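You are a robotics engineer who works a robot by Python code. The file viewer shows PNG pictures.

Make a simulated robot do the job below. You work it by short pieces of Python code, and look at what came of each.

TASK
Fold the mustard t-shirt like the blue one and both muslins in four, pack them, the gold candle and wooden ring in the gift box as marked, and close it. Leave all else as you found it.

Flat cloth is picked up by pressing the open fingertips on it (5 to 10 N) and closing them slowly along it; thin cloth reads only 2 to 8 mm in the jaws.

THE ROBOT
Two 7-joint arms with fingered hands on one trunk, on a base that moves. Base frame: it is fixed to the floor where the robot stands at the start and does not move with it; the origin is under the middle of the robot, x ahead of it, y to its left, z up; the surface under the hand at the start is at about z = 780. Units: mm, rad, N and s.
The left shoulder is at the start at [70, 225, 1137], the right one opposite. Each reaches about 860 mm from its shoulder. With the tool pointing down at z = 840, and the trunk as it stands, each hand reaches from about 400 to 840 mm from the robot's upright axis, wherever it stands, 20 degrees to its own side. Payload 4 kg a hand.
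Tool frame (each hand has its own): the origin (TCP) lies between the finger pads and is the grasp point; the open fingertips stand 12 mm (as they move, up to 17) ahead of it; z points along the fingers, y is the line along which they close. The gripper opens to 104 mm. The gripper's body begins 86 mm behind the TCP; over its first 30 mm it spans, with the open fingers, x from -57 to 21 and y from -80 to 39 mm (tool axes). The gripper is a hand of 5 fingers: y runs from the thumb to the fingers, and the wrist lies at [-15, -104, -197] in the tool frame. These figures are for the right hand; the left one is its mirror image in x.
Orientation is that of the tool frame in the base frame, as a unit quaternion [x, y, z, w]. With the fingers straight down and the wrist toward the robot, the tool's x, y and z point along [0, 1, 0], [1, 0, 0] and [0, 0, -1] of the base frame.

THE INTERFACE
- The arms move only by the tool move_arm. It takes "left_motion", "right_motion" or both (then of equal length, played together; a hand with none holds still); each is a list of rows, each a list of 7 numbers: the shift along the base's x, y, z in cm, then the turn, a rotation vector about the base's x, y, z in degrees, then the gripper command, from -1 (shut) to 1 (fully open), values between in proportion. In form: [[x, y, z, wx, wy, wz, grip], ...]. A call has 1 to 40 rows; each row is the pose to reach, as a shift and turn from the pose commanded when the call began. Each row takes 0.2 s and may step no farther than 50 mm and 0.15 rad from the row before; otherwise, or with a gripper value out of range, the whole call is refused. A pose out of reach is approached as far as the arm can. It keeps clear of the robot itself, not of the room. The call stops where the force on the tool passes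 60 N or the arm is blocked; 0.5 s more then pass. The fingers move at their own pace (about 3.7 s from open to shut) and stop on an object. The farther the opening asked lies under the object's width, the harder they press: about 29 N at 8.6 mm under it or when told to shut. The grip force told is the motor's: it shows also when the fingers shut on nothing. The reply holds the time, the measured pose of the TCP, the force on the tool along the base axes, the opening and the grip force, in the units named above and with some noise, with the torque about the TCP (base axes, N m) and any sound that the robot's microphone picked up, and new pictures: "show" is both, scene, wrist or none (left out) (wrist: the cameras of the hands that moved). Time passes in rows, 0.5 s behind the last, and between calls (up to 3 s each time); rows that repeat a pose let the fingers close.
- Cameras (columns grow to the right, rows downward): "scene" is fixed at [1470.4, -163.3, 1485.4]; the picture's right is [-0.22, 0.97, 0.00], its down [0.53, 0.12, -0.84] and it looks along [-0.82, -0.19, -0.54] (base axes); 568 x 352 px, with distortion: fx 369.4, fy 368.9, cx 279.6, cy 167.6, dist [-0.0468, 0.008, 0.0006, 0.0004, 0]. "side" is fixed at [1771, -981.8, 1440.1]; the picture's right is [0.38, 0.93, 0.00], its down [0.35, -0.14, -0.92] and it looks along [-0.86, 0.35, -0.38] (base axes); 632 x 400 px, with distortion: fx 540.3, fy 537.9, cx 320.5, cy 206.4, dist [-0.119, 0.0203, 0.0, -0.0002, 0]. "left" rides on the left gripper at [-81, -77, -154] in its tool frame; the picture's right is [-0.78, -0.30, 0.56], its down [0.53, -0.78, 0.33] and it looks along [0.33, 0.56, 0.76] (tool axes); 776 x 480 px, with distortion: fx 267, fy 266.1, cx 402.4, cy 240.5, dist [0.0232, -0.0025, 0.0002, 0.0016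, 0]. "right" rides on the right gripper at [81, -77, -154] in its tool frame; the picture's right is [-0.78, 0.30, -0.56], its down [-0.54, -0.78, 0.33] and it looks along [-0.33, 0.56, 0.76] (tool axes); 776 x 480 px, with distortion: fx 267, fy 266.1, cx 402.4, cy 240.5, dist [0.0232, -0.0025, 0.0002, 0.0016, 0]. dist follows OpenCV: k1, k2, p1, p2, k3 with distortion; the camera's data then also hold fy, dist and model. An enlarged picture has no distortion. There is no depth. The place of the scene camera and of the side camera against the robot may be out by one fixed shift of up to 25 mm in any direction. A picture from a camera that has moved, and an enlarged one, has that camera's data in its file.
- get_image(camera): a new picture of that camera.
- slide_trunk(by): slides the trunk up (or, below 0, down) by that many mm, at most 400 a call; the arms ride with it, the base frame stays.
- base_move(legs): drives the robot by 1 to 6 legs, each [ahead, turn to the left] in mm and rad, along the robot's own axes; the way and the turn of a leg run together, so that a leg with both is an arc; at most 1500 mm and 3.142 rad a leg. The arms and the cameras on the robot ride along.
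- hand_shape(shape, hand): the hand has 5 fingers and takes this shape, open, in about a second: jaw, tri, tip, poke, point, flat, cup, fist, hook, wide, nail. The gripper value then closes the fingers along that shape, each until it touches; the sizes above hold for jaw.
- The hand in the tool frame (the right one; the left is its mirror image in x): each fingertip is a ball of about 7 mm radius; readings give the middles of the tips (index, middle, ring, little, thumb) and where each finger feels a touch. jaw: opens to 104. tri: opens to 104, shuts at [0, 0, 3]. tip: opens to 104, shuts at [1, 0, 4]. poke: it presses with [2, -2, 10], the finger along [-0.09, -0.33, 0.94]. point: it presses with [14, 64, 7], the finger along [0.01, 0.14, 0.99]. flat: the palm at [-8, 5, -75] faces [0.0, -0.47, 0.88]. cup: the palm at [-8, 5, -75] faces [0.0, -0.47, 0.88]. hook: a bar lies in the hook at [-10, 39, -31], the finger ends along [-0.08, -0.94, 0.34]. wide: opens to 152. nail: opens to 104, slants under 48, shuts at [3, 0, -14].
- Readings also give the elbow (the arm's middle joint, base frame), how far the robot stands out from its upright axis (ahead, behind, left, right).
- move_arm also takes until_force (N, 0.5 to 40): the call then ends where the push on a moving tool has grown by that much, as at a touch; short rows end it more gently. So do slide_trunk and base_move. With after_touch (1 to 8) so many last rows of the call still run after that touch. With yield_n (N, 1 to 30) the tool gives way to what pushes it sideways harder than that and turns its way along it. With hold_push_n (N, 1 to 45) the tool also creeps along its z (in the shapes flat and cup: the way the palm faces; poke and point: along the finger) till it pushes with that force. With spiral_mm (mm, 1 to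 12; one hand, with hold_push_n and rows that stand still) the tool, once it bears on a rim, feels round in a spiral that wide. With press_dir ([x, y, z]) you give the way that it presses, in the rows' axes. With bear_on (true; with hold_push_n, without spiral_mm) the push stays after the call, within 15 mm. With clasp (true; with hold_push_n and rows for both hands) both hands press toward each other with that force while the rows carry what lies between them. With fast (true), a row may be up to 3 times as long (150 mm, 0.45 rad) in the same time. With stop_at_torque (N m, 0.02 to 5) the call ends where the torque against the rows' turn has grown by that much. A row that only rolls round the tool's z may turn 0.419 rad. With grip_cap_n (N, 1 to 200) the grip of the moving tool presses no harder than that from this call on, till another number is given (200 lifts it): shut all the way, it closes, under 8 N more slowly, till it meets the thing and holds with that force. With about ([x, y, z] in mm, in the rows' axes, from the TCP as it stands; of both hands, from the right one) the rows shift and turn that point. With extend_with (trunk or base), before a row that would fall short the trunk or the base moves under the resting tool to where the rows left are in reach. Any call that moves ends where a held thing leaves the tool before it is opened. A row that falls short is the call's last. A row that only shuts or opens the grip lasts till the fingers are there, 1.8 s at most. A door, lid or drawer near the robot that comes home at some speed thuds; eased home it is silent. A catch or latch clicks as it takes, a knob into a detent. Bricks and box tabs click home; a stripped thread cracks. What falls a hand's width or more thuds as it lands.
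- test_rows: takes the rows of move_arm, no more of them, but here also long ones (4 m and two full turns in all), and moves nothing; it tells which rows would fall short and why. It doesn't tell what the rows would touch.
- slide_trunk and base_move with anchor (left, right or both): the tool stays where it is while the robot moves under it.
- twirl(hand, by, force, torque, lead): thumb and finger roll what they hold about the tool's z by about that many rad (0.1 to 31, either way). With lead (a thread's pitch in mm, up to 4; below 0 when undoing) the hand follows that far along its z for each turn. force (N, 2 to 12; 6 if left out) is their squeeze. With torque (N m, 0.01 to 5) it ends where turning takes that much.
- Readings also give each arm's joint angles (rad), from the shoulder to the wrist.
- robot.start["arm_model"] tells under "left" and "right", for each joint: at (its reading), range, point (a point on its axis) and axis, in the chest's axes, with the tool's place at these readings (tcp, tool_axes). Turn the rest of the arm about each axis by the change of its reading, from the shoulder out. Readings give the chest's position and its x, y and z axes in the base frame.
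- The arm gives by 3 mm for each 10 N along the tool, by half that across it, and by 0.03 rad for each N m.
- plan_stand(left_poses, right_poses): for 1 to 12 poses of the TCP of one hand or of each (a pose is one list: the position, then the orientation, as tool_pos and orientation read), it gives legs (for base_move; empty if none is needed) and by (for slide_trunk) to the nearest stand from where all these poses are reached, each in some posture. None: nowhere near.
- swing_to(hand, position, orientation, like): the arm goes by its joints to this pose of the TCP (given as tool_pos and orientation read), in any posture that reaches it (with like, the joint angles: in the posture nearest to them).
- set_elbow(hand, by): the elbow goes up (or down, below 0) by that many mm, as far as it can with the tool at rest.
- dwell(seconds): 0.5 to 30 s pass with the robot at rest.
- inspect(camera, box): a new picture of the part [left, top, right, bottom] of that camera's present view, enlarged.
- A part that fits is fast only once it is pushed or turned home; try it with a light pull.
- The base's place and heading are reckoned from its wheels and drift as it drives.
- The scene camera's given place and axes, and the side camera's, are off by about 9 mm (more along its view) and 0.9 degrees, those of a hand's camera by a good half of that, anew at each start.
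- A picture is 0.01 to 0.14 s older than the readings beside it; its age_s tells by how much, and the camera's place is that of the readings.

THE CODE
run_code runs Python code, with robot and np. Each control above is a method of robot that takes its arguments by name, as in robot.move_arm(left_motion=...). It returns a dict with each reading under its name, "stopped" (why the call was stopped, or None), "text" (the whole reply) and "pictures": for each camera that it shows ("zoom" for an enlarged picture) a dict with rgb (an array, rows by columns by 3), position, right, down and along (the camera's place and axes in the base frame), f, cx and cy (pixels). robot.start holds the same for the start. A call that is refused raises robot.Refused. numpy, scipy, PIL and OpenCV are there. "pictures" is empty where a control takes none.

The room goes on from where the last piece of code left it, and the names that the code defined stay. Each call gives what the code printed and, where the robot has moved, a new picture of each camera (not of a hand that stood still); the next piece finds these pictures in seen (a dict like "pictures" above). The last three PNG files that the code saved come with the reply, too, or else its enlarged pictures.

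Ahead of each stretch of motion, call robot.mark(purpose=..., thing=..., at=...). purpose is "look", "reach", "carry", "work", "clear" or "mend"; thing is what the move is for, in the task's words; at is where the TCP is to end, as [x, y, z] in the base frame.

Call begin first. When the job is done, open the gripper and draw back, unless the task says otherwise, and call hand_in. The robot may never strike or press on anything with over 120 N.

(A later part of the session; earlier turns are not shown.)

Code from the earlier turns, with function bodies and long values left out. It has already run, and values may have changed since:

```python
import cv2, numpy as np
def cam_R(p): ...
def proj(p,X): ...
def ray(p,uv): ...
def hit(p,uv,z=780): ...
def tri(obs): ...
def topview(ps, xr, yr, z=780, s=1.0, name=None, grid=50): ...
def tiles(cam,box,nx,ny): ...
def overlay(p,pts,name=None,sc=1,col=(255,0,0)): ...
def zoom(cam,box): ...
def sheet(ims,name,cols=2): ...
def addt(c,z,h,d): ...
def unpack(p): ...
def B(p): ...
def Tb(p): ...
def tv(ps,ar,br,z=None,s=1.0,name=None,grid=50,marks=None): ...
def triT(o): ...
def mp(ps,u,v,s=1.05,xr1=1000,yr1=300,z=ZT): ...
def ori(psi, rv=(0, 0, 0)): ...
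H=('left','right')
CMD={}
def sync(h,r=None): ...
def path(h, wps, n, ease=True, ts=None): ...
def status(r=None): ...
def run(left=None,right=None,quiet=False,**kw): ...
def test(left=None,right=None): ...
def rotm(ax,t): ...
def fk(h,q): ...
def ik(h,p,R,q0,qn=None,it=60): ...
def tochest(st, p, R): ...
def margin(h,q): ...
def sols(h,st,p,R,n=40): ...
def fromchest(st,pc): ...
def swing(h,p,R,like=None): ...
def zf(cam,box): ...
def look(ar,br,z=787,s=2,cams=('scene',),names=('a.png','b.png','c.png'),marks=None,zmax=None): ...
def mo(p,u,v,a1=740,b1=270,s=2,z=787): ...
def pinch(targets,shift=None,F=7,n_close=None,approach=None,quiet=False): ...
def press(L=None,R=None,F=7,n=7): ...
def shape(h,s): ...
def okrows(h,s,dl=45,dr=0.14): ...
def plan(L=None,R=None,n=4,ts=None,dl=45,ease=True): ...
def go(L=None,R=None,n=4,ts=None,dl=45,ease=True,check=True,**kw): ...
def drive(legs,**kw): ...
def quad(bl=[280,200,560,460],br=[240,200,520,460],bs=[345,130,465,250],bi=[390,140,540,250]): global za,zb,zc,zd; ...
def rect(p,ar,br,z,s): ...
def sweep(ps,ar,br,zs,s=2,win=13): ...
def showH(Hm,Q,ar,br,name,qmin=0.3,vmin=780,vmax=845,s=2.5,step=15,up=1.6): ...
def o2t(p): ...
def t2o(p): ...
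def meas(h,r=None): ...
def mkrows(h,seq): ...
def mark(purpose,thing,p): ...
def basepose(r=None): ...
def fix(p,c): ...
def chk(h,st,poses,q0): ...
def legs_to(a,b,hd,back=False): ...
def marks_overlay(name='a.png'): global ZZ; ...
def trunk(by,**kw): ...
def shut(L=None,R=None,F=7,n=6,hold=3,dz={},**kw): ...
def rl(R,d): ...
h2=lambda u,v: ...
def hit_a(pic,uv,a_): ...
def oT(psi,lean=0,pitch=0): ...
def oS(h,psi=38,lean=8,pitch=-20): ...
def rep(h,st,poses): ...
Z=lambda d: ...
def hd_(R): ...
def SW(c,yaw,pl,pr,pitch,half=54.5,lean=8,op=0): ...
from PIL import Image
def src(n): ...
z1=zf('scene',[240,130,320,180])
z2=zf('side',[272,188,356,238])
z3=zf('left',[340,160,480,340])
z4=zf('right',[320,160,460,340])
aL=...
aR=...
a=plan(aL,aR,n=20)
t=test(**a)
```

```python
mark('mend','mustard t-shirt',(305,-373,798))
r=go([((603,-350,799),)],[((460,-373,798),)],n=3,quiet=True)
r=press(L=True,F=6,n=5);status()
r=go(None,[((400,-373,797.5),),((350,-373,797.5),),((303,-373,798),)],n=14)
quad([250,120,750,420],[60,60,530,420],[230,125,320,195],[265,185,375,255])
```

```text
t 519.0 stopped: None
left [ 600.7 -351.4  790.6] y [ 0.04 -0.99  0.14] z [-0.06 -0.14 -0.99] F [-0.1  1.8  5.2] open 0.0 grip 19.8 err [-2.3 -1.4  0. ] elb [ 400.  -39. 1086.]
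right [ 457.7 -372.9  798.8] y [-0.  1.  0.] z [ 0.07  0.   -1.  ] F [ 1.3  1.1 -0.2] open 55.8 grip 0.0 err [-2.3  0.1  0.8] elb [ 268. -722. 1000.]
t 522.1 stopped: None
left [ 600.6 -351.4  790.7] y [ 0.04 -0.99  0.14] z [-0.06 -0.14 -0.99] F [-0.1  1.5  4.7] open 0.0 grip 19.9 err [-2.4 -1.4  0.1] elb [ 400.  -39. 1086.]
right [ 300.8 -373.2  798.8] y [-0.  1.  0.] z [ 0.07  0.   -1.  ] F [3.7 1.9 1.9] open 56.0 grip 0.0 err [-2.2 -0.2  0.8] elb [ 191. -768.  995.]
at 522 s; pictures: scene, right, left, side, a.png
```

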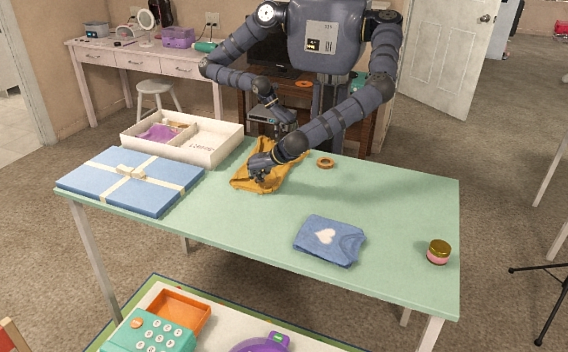

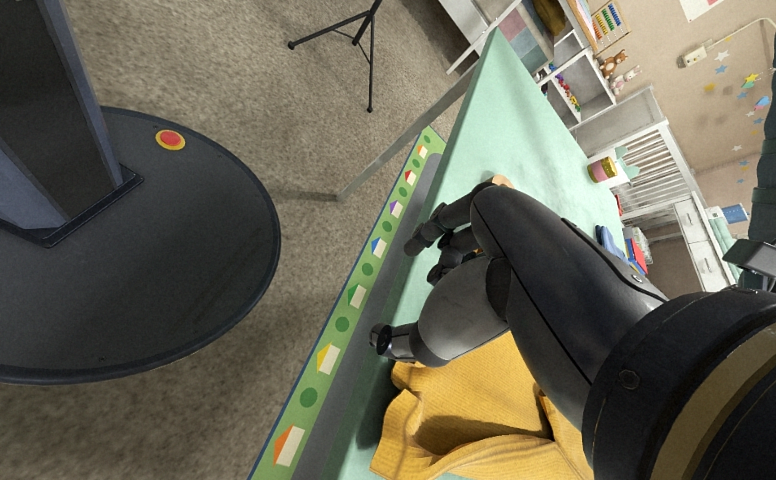

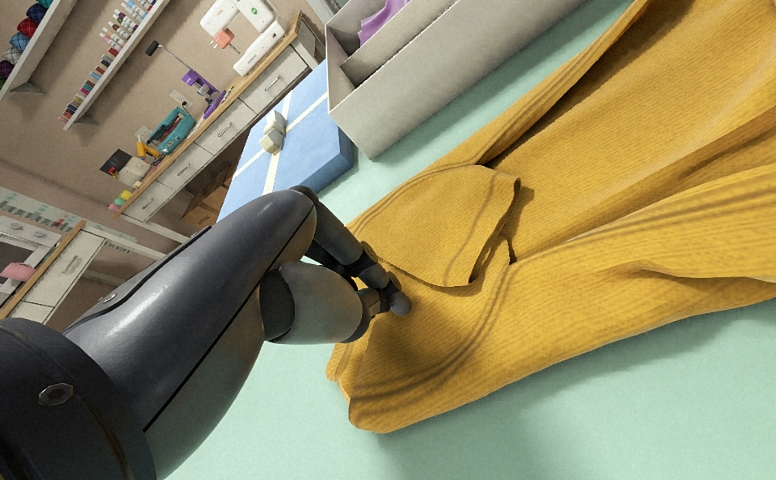

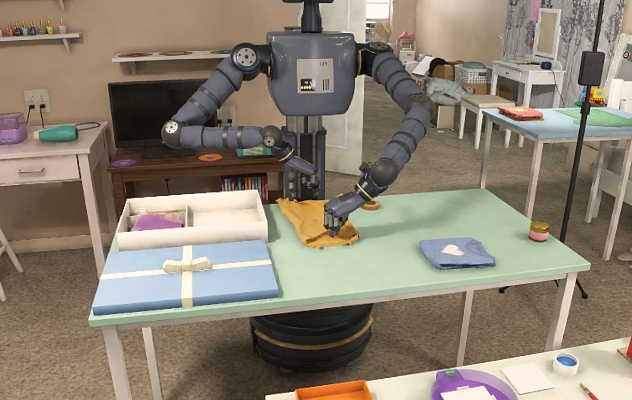

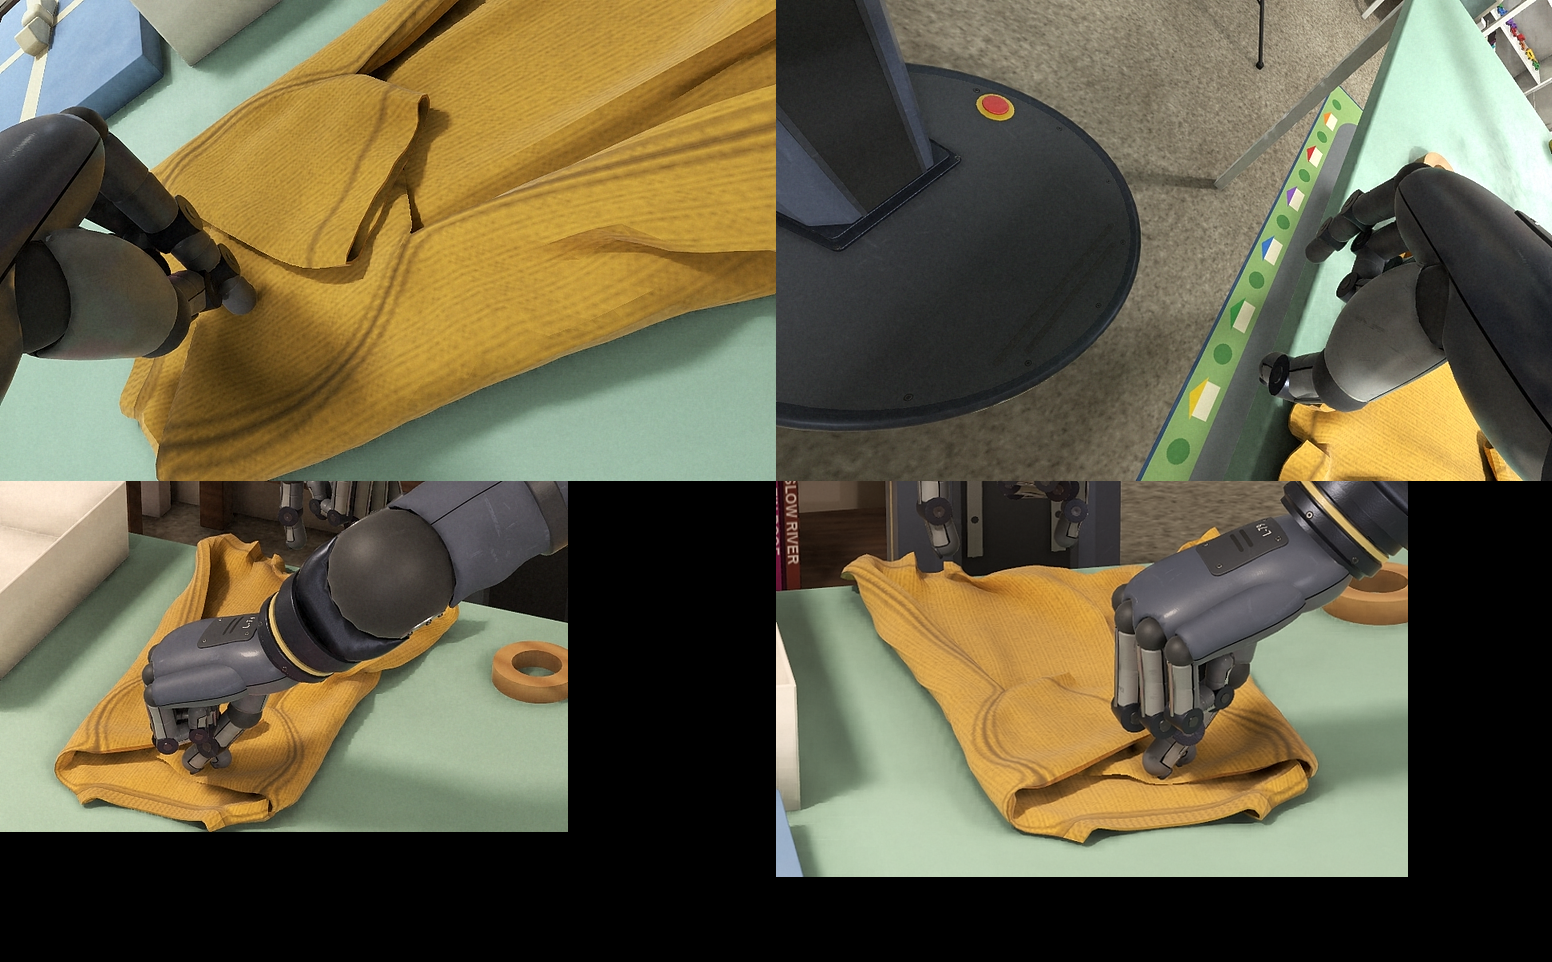

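```python
for h in H: sync(h)
CMD['left'][2]=0;CMD['right'][2]=56
mark('mend','mustard t-shirt',(375,-455,865))
aL=[((601,-351,815),None,0),((570,-330,862),oS('left',88,4,-8),18),((470,-275,875),oS('left',88,2,-8),32),((385,-255,868),oS('left',88,2,-8),36)]
aR=[((298,-380,815),None,54),((312,-410,850),oS('right',90,0,-2),46),((345,-440,866),oS('right',90,2,-4),38),((378,-452,868),oS('right',90,2,-6),36)]
r=go(aL,aR,n=15,ts=[2,5,10,14])
quad([250,120,650,420],[130,120,530,420],[240,125,320,185],[265,185,365,245])
_=look((300,700),(-520,-190),z=790,s=2.2,cams=('scene',),names=('b.png',))
```

```text
t 525.5 stopped: None
left [ 384.  -254.9  864.7] y [ 0.04 -0.99  0.14] z [-0.03 -0.14 -0.99] F [ 1.2 -0.2 -0.5] open 36.3 grip 0.0 err [-1.   0.1 -3.3] elb [ 342.  137. 1203.]
right [ 378.6 -451.2  868.1] y [0.   0.99 0.1 ] z [-0.04  0.1  -0.99] F [-0.4  1.3  1.6] open 36.5 grip 0.1 err [0.6 0.8 0.1] elb [ 198. -810. 1063.]
at 526 s; pictures: scene, right, left, side, a.png, b.png
```

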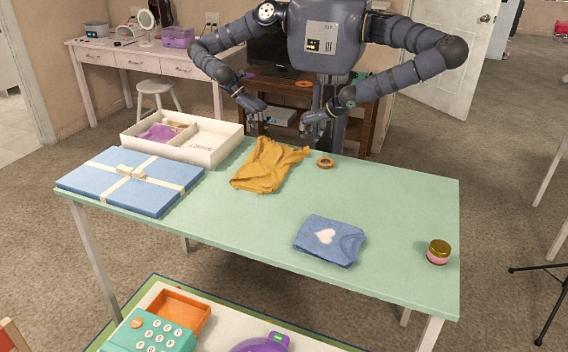

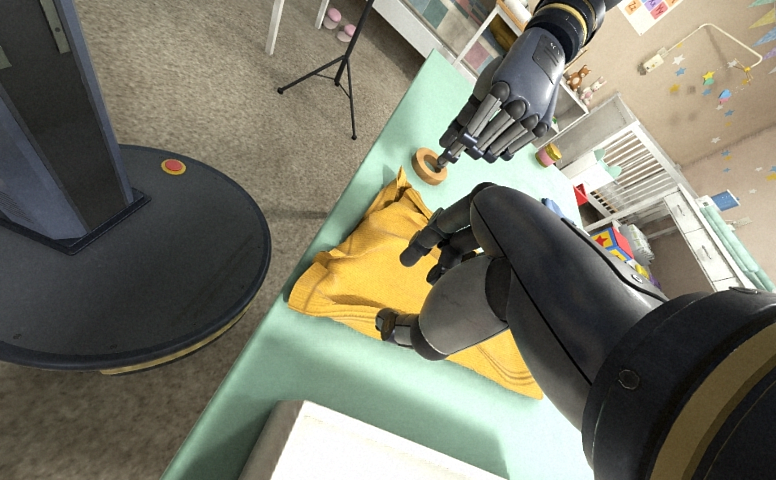

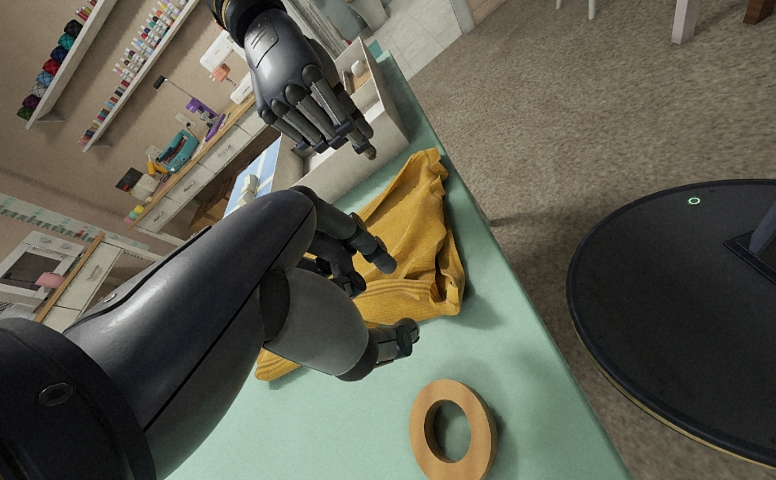

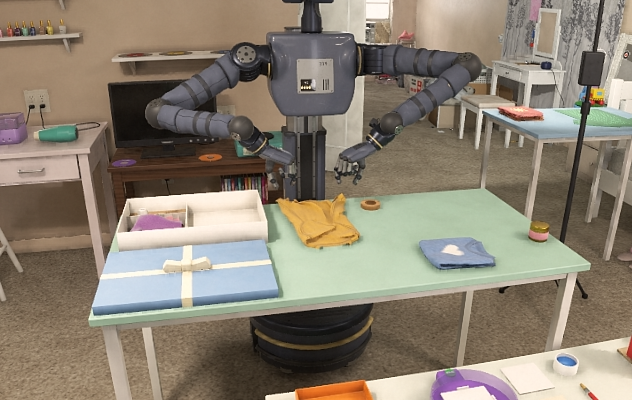

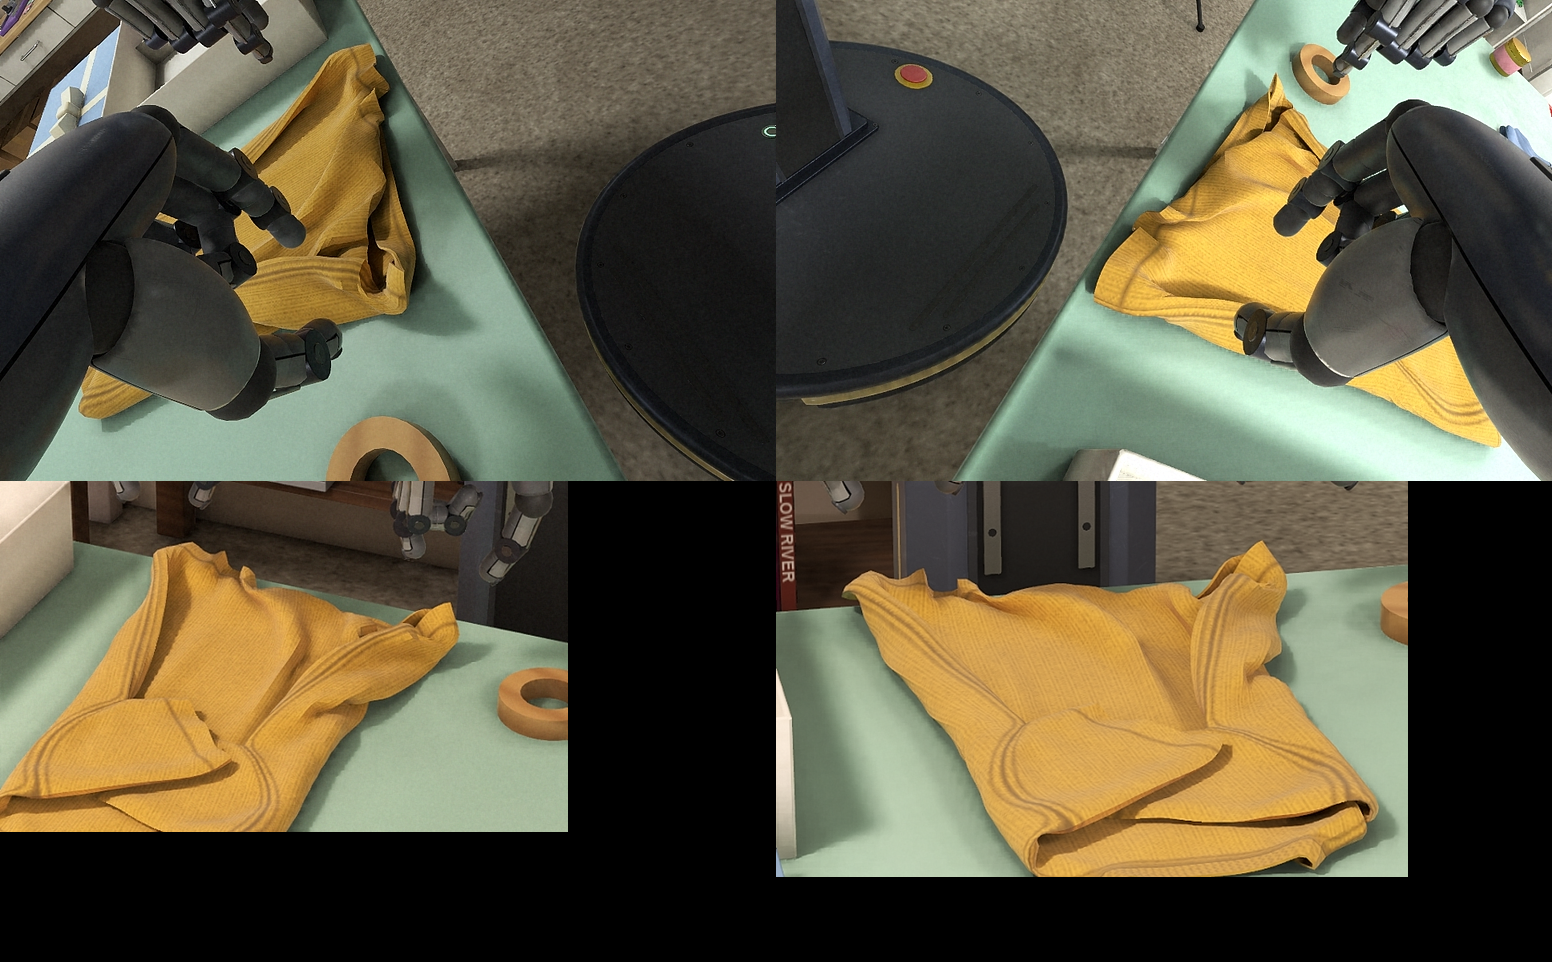

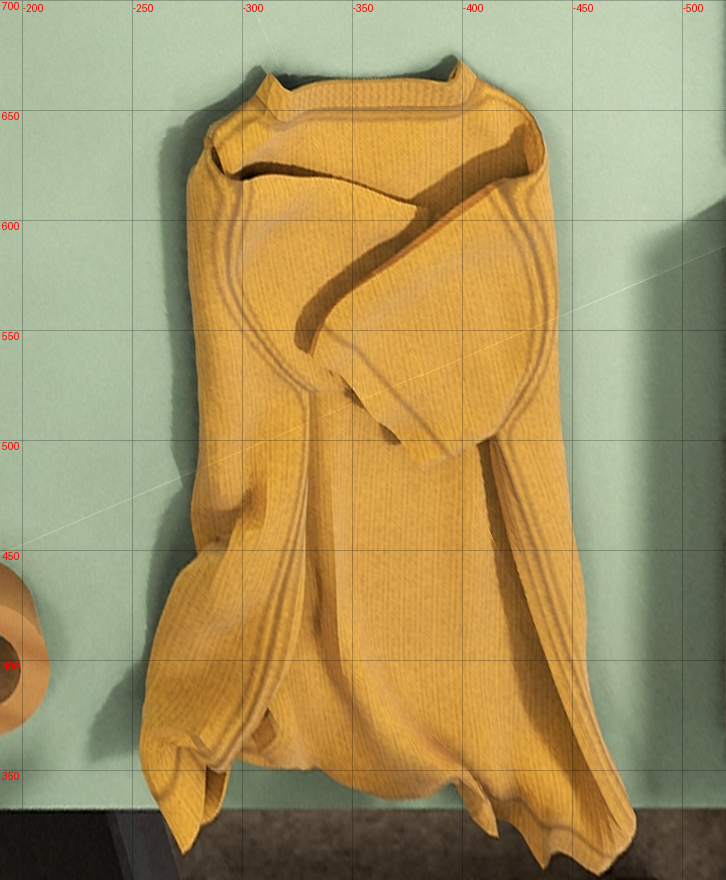

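```python
z1=zf('left',[385,215,505,335]);z2=zf('right',[330,155,460,250]);z3=zf('left',[380,135,480,235]);z4=zf('right',[275,235,395,335])
sheet([Image.fromarray(z['rgb']) for z in(z1,z2,z3,z4)],'a.png')
z5=zf('scene',[285,138,317,166]);z6=zf('side',[322,190,354,214]);z7=zf('scene',[250,130,290,160]);z8=zf('side',[272,192,312,218])
sheet([Image.fromarray(z['rgb']) for z in(z5,z6,z7,z8)],'b.png')
```

```text
at 526 s; pictures: a.png, b.png
```

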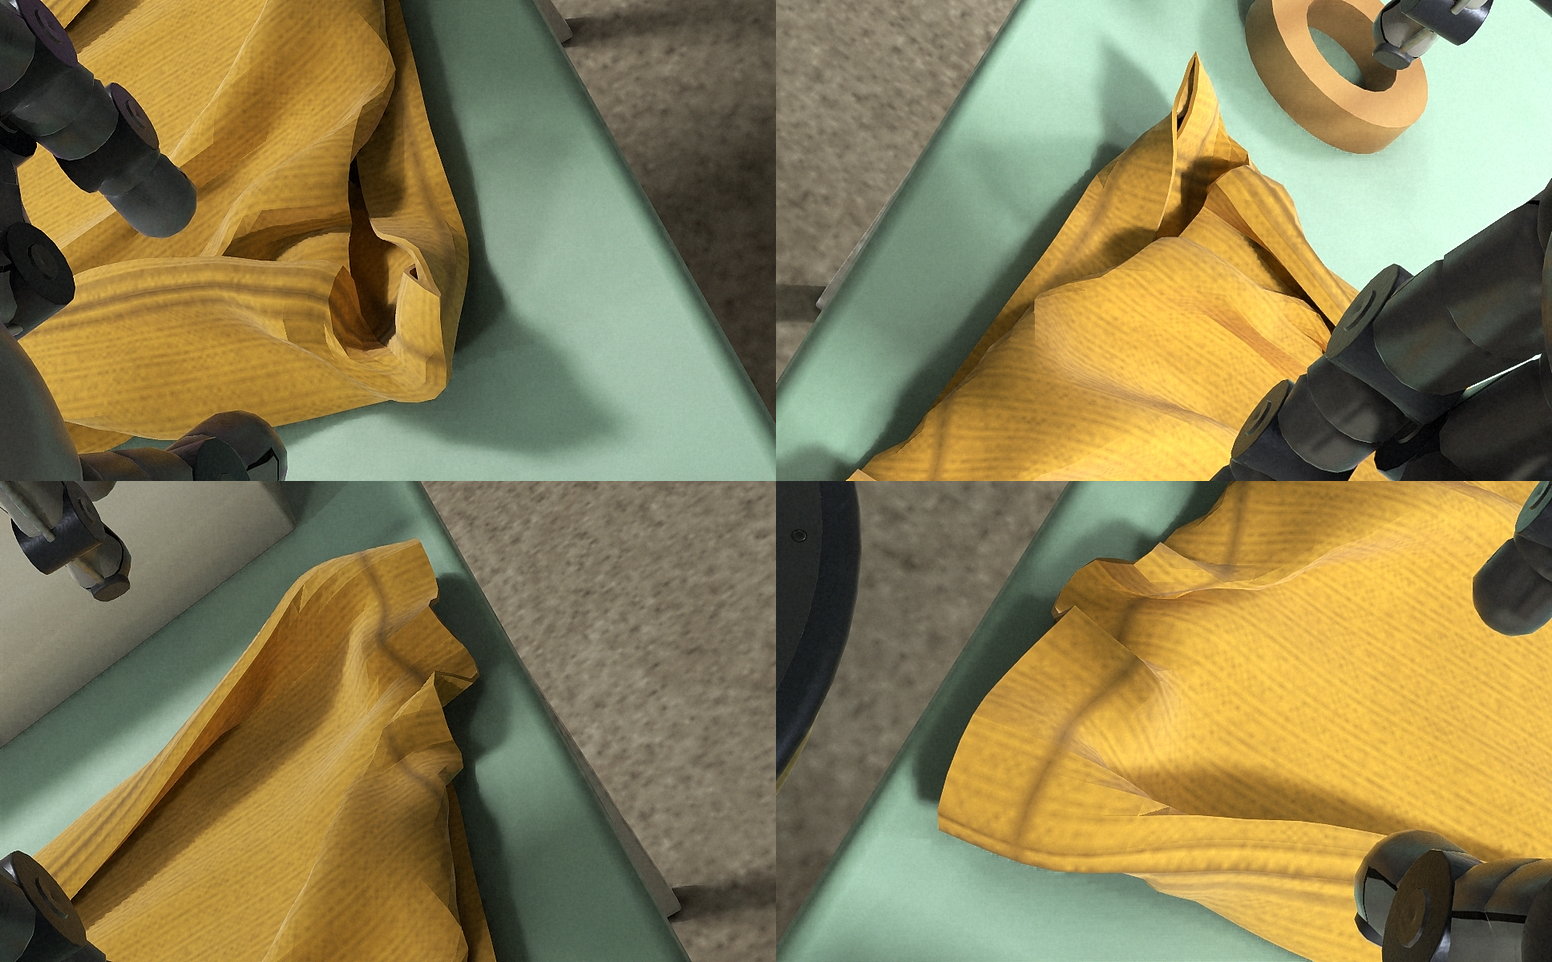

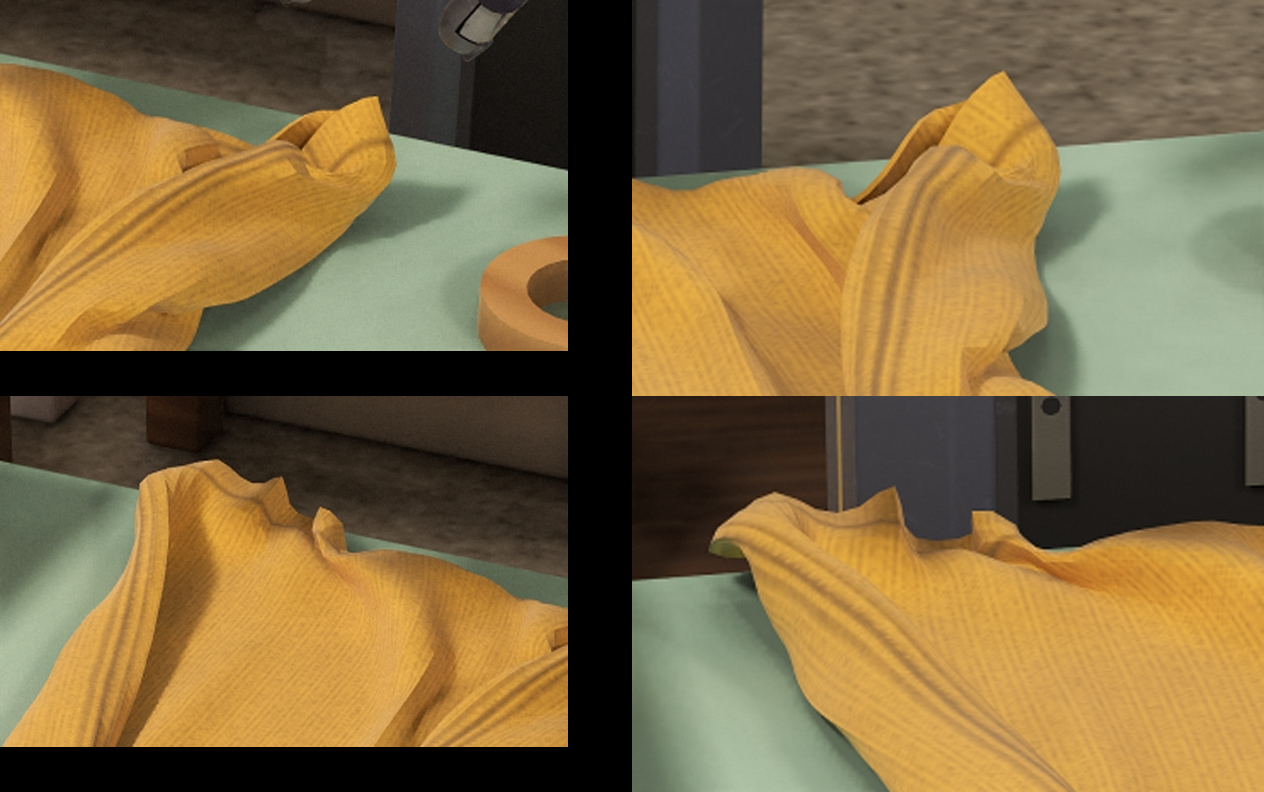

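```python
print('tip',triT([(z1,(440,295)),(z2,(1197-776,52)),(z5,(377,97)),(z6,(1003-632,72))]))
print('seam end',triT([(z1,(330,290)),(z5,(285,141)),(z6,(955-632,146))]))
print('pocket',triT([(z1,(385,345)),(z5,(312,172)),(z6,(1000-632,177))]))
print('cuff kink',triT([(z1,(372,222)),(z2,(1163-776,230))]))
print('R corner',triT([(z3,(420,540-481)),(z4,(939-776,828-481)),(z8,(712-632,545-396))]))
print('R stitch',triT([(z3,(360,556-481)),(z4,(1020-776,850-481))]))
for u in ((1150,850),(1250,845),(1340,850)): print([np.round(Tb(hit(z4,(u[0]-776,u[1]-481),z))) for z in (800,810)])
print([np.round(Tb(hit(z1,u,786))) for u in ((468,260),(440,130),(415,20),(450,370))])
```

```text
tip (array([ 356. , -261.1,  814.9]), [array([ 1.1, 13.3]), array([  1.7, -10.2]), array([-4.9, -0.2]), array([-10.3,   3.7])])
seam end (array([ 380.5, -278.2,  809.1]), [array([-2. ,  7.1]), array([ 3.8, -0.3]), array([-10.5,  -1. ])])
pocket (array([ 377.1, -268. ,  798.8]), [array([-8.2,  1.4]), array([12.2,  0.9]), array([-15. ,   2.7])])
cuff kink (array([ 372.1, -300.9,  792.2]), [array([-4.5,  1.6]), array([-4.2, -1.7])])
R corner (array([ 324. , -470.8,  790.8]), [array([-8.5,  8.2]), array([ -4.3, -25.2]), array([-15.8,   2.6])])
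R stitch (array([ 337.9, -473.5,  796.8]), [array([-4.3,  2.4]), array([-7.5, -3.2])])
[array([[ 358., -465.,  800.]]), array([[ 356., -469.,  810.]])]
[array([[ 375., -456.,  800.]]), array([[ 372., -460.,  810.]])]
[array([[ 392., -448.,  800.]]), array([[ 388., -453.,  810.]])]
[array([[ 354., -284.,  786.]]), array([[ 348., -319.,  786.]]), array([[ 343., -354.,  786.]]), array([[ 367., -262.,  786.]])]
at 526 s; pictures: none, as the robot has not moved
```

```python
mark('mend','mustard t-shirt',(310,-280,797))
for h in H: sync(h)
CMD['left'][2]=36;CMD['right'][2]=36
SL=oS('left',90,0,0)
aL=[((380,-272,842),oS('left',89,1,-3),30),((377,-281,822),SL,26),((377,-281,804),SL,26)]
aR=[((440,-415,855),oS('right',90,2,-3),34),((478,-378,825),oS('right',90,2,0),30),((480,-375,799),oS('right',90,2,0),30)]
r=go(aL,aR,n=10,quiet=True)
r=press(R=True,F=6,n=5)
r=go([((375,-281,796.5),),((345,-281,796.5),),((308,-279,797),)],None,n=11,ts=[1.5,5,10])
quad([250,120,650,420],[130,60,530,360],[240,125,320,185],[265,185,365,245])
```

```text
t 531.9 stopped: None
left [ 308.8 -279.4  796.7] y [-0. -1. -0.] z [ 0.01  0.   -1.  ] F [-0.4  1.1 -0.9] open 23.8 grip 0.1 err [ 0.8 -0.4 -0.3] elb [ 346.  112. 1109.]
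right [ 479.7 -375.6  794.3] y [0. 1. 0.] z [-0.04  0.   -1.  ] F [1.2 0.9 4.3] open 29.1 grip 0.0 err [-0.3 -0.6  0.1] elb [ 289. -707. 1004.]
at 532 s; pictures: scene, right, left, side, a.png
```

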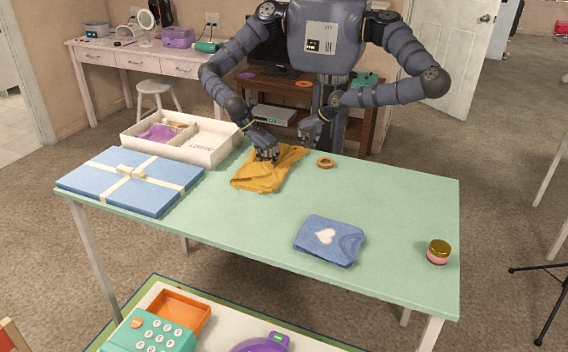

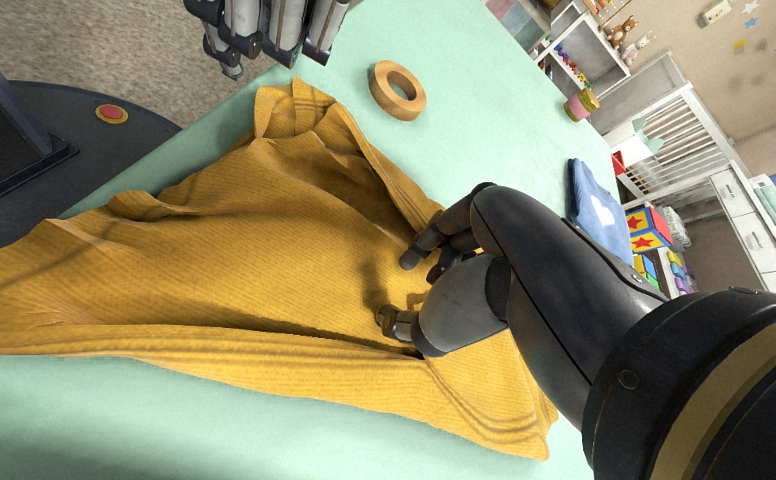

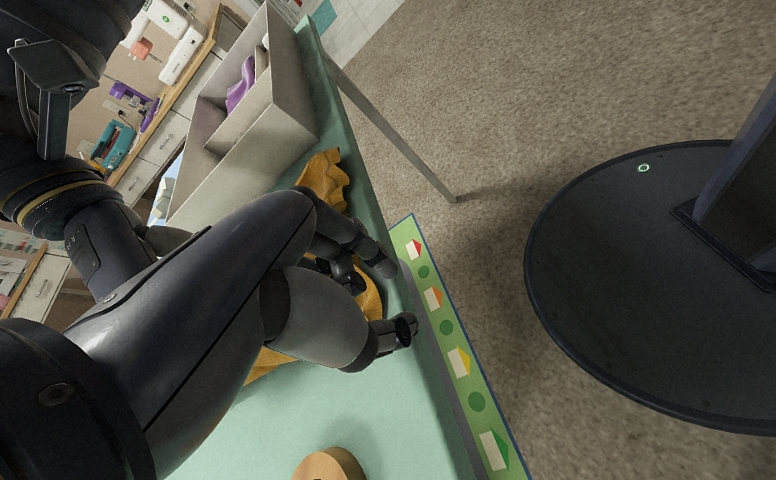

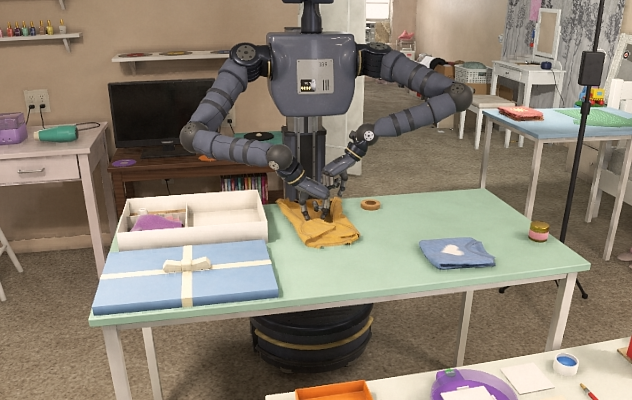

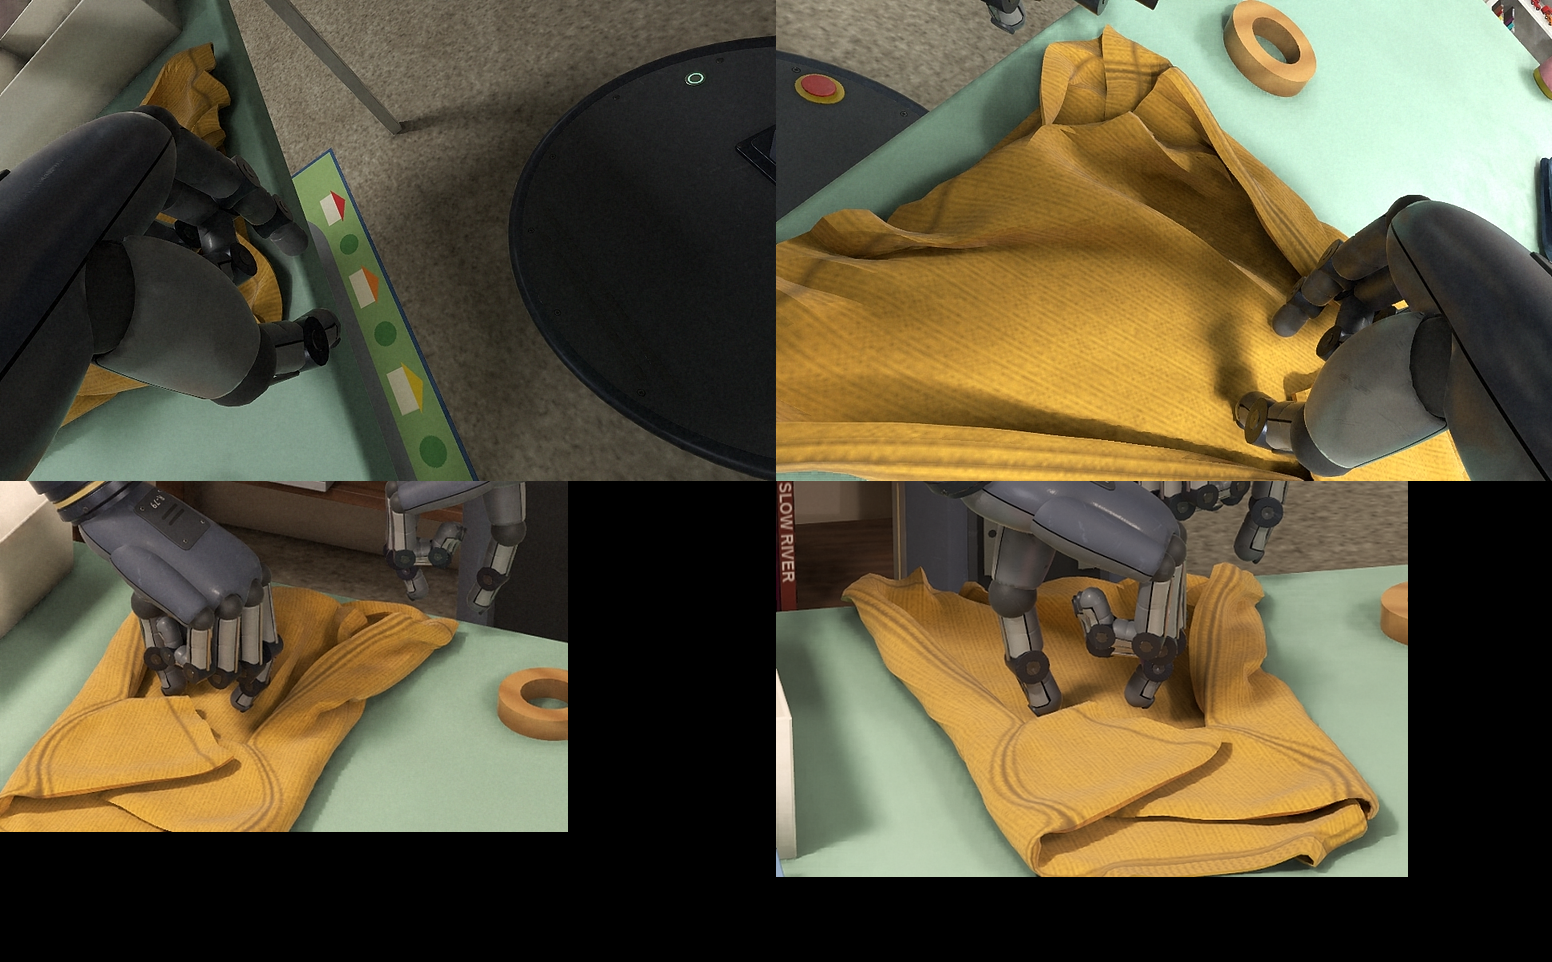

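```python
mark('mend','mustard t-shirt',(362,-460,852))
for h in H: sync(h)
CMD['left'][2]=26;CMD['right'][2]=30
aL=[((306,-276,815),None,28),((325,-268,848),oS('left',90,1,-4),30),((368,-264,855),oS('left',90,2,-8),32)]
aR=[((480,-377,818),None,30),((440,-420,850),oS('right',90,2,-4),34),((366,-458,855),oS('right',90,2,-8),36)]
r=go(aL,aR,n=10)
z1=zf('left',[380,220,520,350]);z2=zf('right',[280,230,420,350]);z3=zf('scene',[250,130,320,170]);z4=zf('side',[272,190,356,230])
sheet([Image.fromarray(z['rgb']) for z in(z1,z2,z3,z4)],'a.png')
_=look((300,700),(-520,-190),z=790,s=2.2,cams=('scene',),names=('b.png',))
```

```text
t 535.2 stopped: None
left [ 367.  -263.6  855.2] y [-0.   -0.99  0.14] z [-0.03 -0.14 -0.99] F [-0.  -0.3 -0.7] open 29.6 grip 0.1 err [-1.   0.4  0.2] elb [ 343.  136. 1184.]
right [ 365.4 -458.1  854. ] y [0.   0.99 0.14] z [-0.04  0.14 -0.99] F [0.8 2.2 2.5] open 37.0 grip 0.1 err [-0.6 -0.1 -1. ] elb [ 179. -817. 1064.]
at 535 s; pictures: scene, right, left, side, a.png, b.png
```

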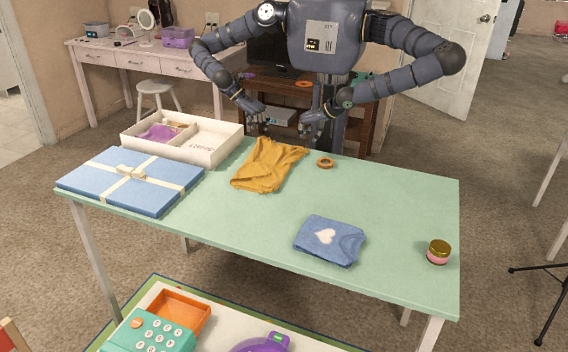

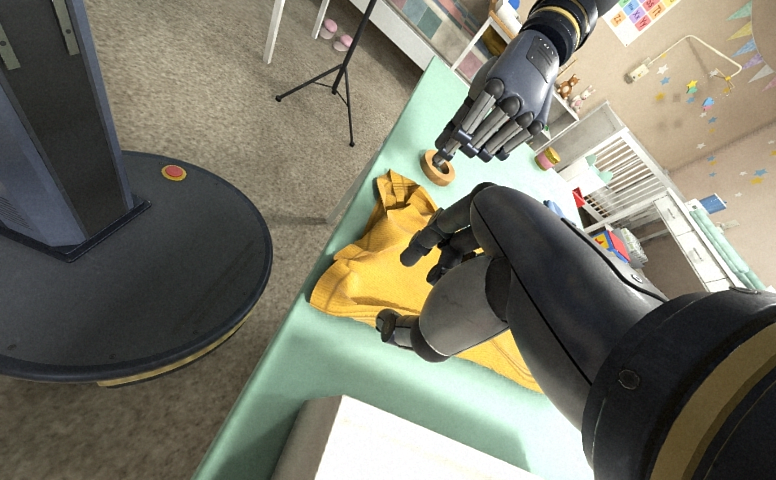

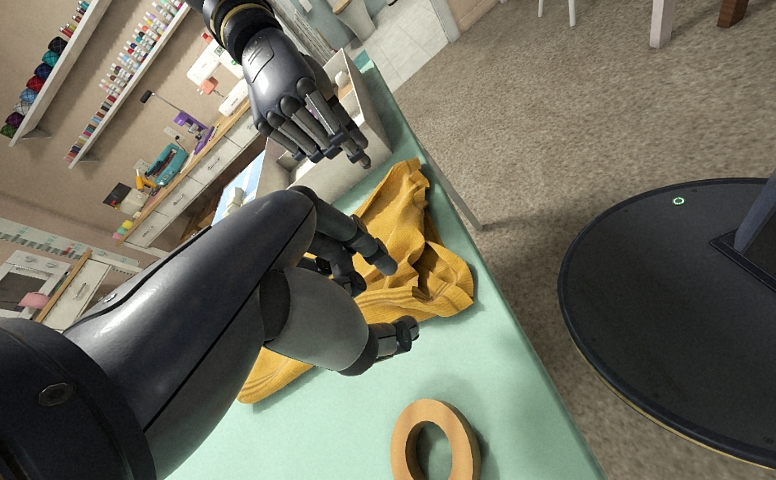

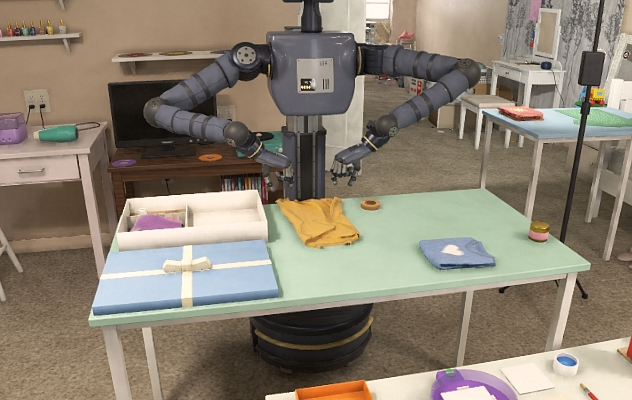

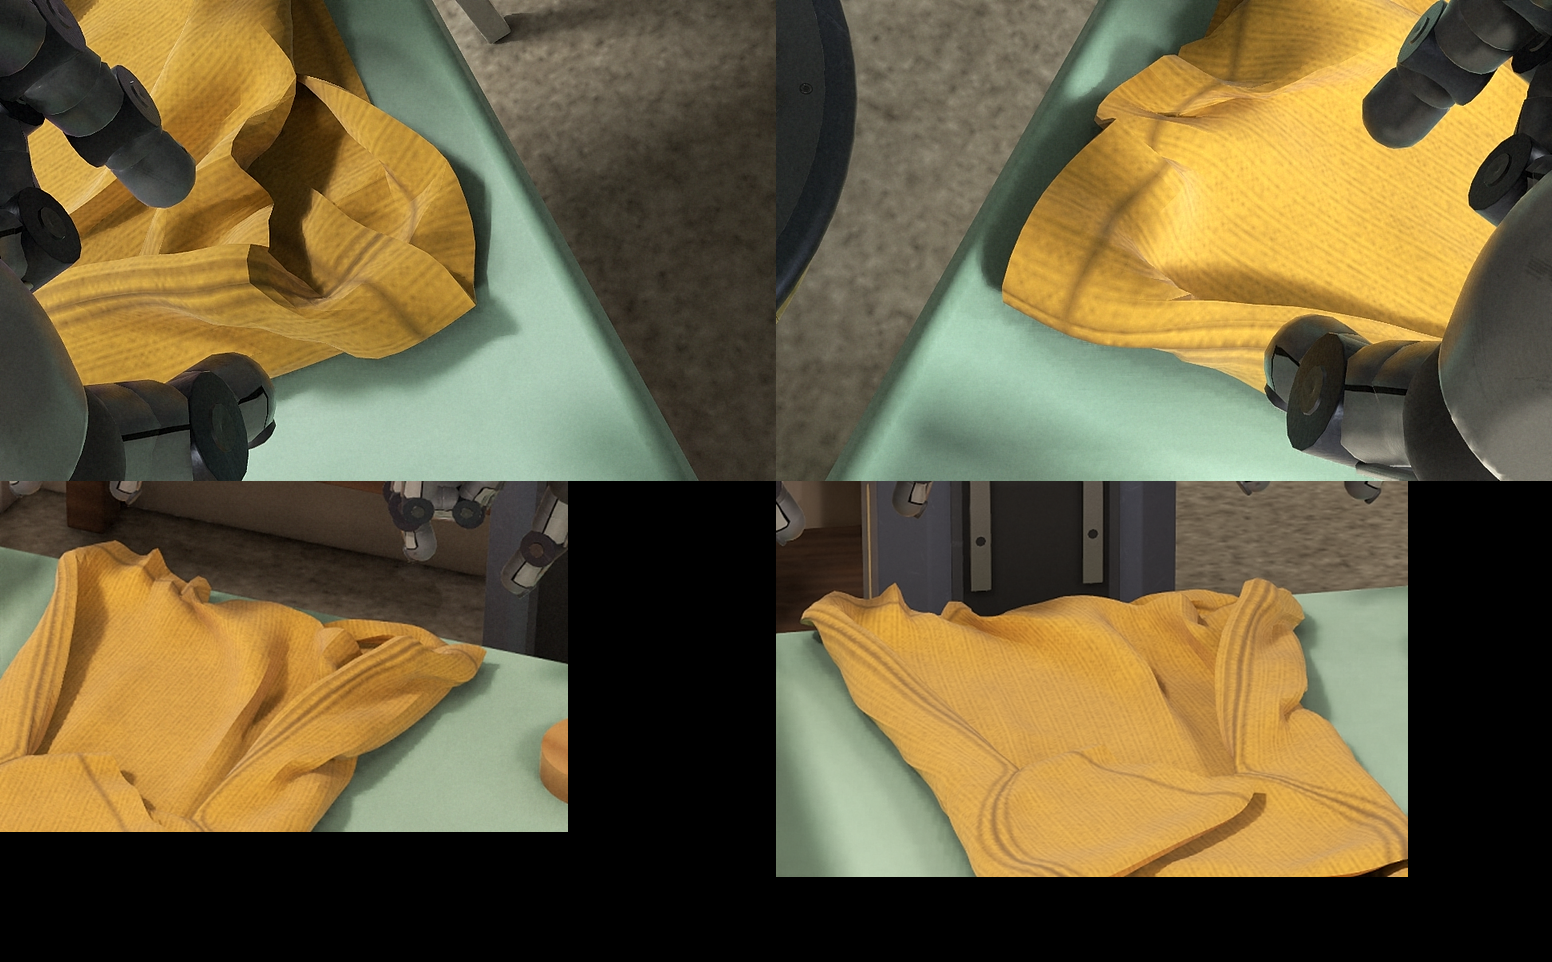

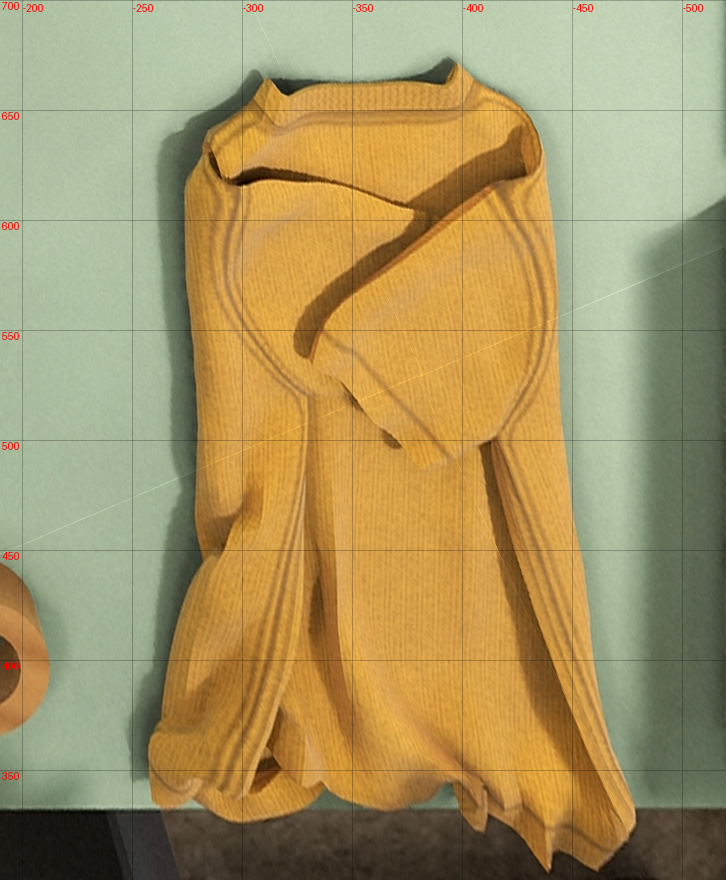

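```python
print('L seam',triT([(z1,(248,246)),(z3,(405,636-481)),(z4,(1246-776,580-481))]))
print('R stitch',np.round(Tb(hit(z2,(1066-776,335),796))),np.round(Tb(hit(z2,(1003-776,297),792))))
BL=oS('left',90,2,-4);BR=oS('right',94,2,-10)
mark('mend','mustard t-shirt',(346,-456,798))
r=go([((384,-278,835),BL,32),((389,-283,805),BL,32)],[((350,-459,828),BR,34),((346,-458,798),BR,34)],n=7)
quad([300,200,500,380],[280,200,480,380],[240,125,320,185],[265,185,365,245])
```

```text
L seam (array([ 372.8, -287.8,  811.8]), [array([3.2, 8.9]), array([-2.3, -2.7]), array([-1.5, -0.1])])
R stitch [[ 338. -477.  796.]] [[ 325. -474.  792.]]
t 537.7 stopped: None
left [ 388.7 -282.6  805.7] y [-0.   -1.    0.07] z [-0.04 -0.07 -1.  ] F [0.6 0.7 0.4] open 29.6 grip 0.0 err [-0.3  0.4  0.7] elb [ 371.   94. 1162.]
right [ 345.7 -458.4  797.7] y [-0.07  0.98  0.17] z [-0.04  0.17 -0.98] F [1.3 1.8 0.3] open 34.1 grip 0.1 err [-0.3 -0.4 -0.3] elb [ 166. -811. 1045.]
at 538 s; pictures: scene, right, left, side, a.png
```

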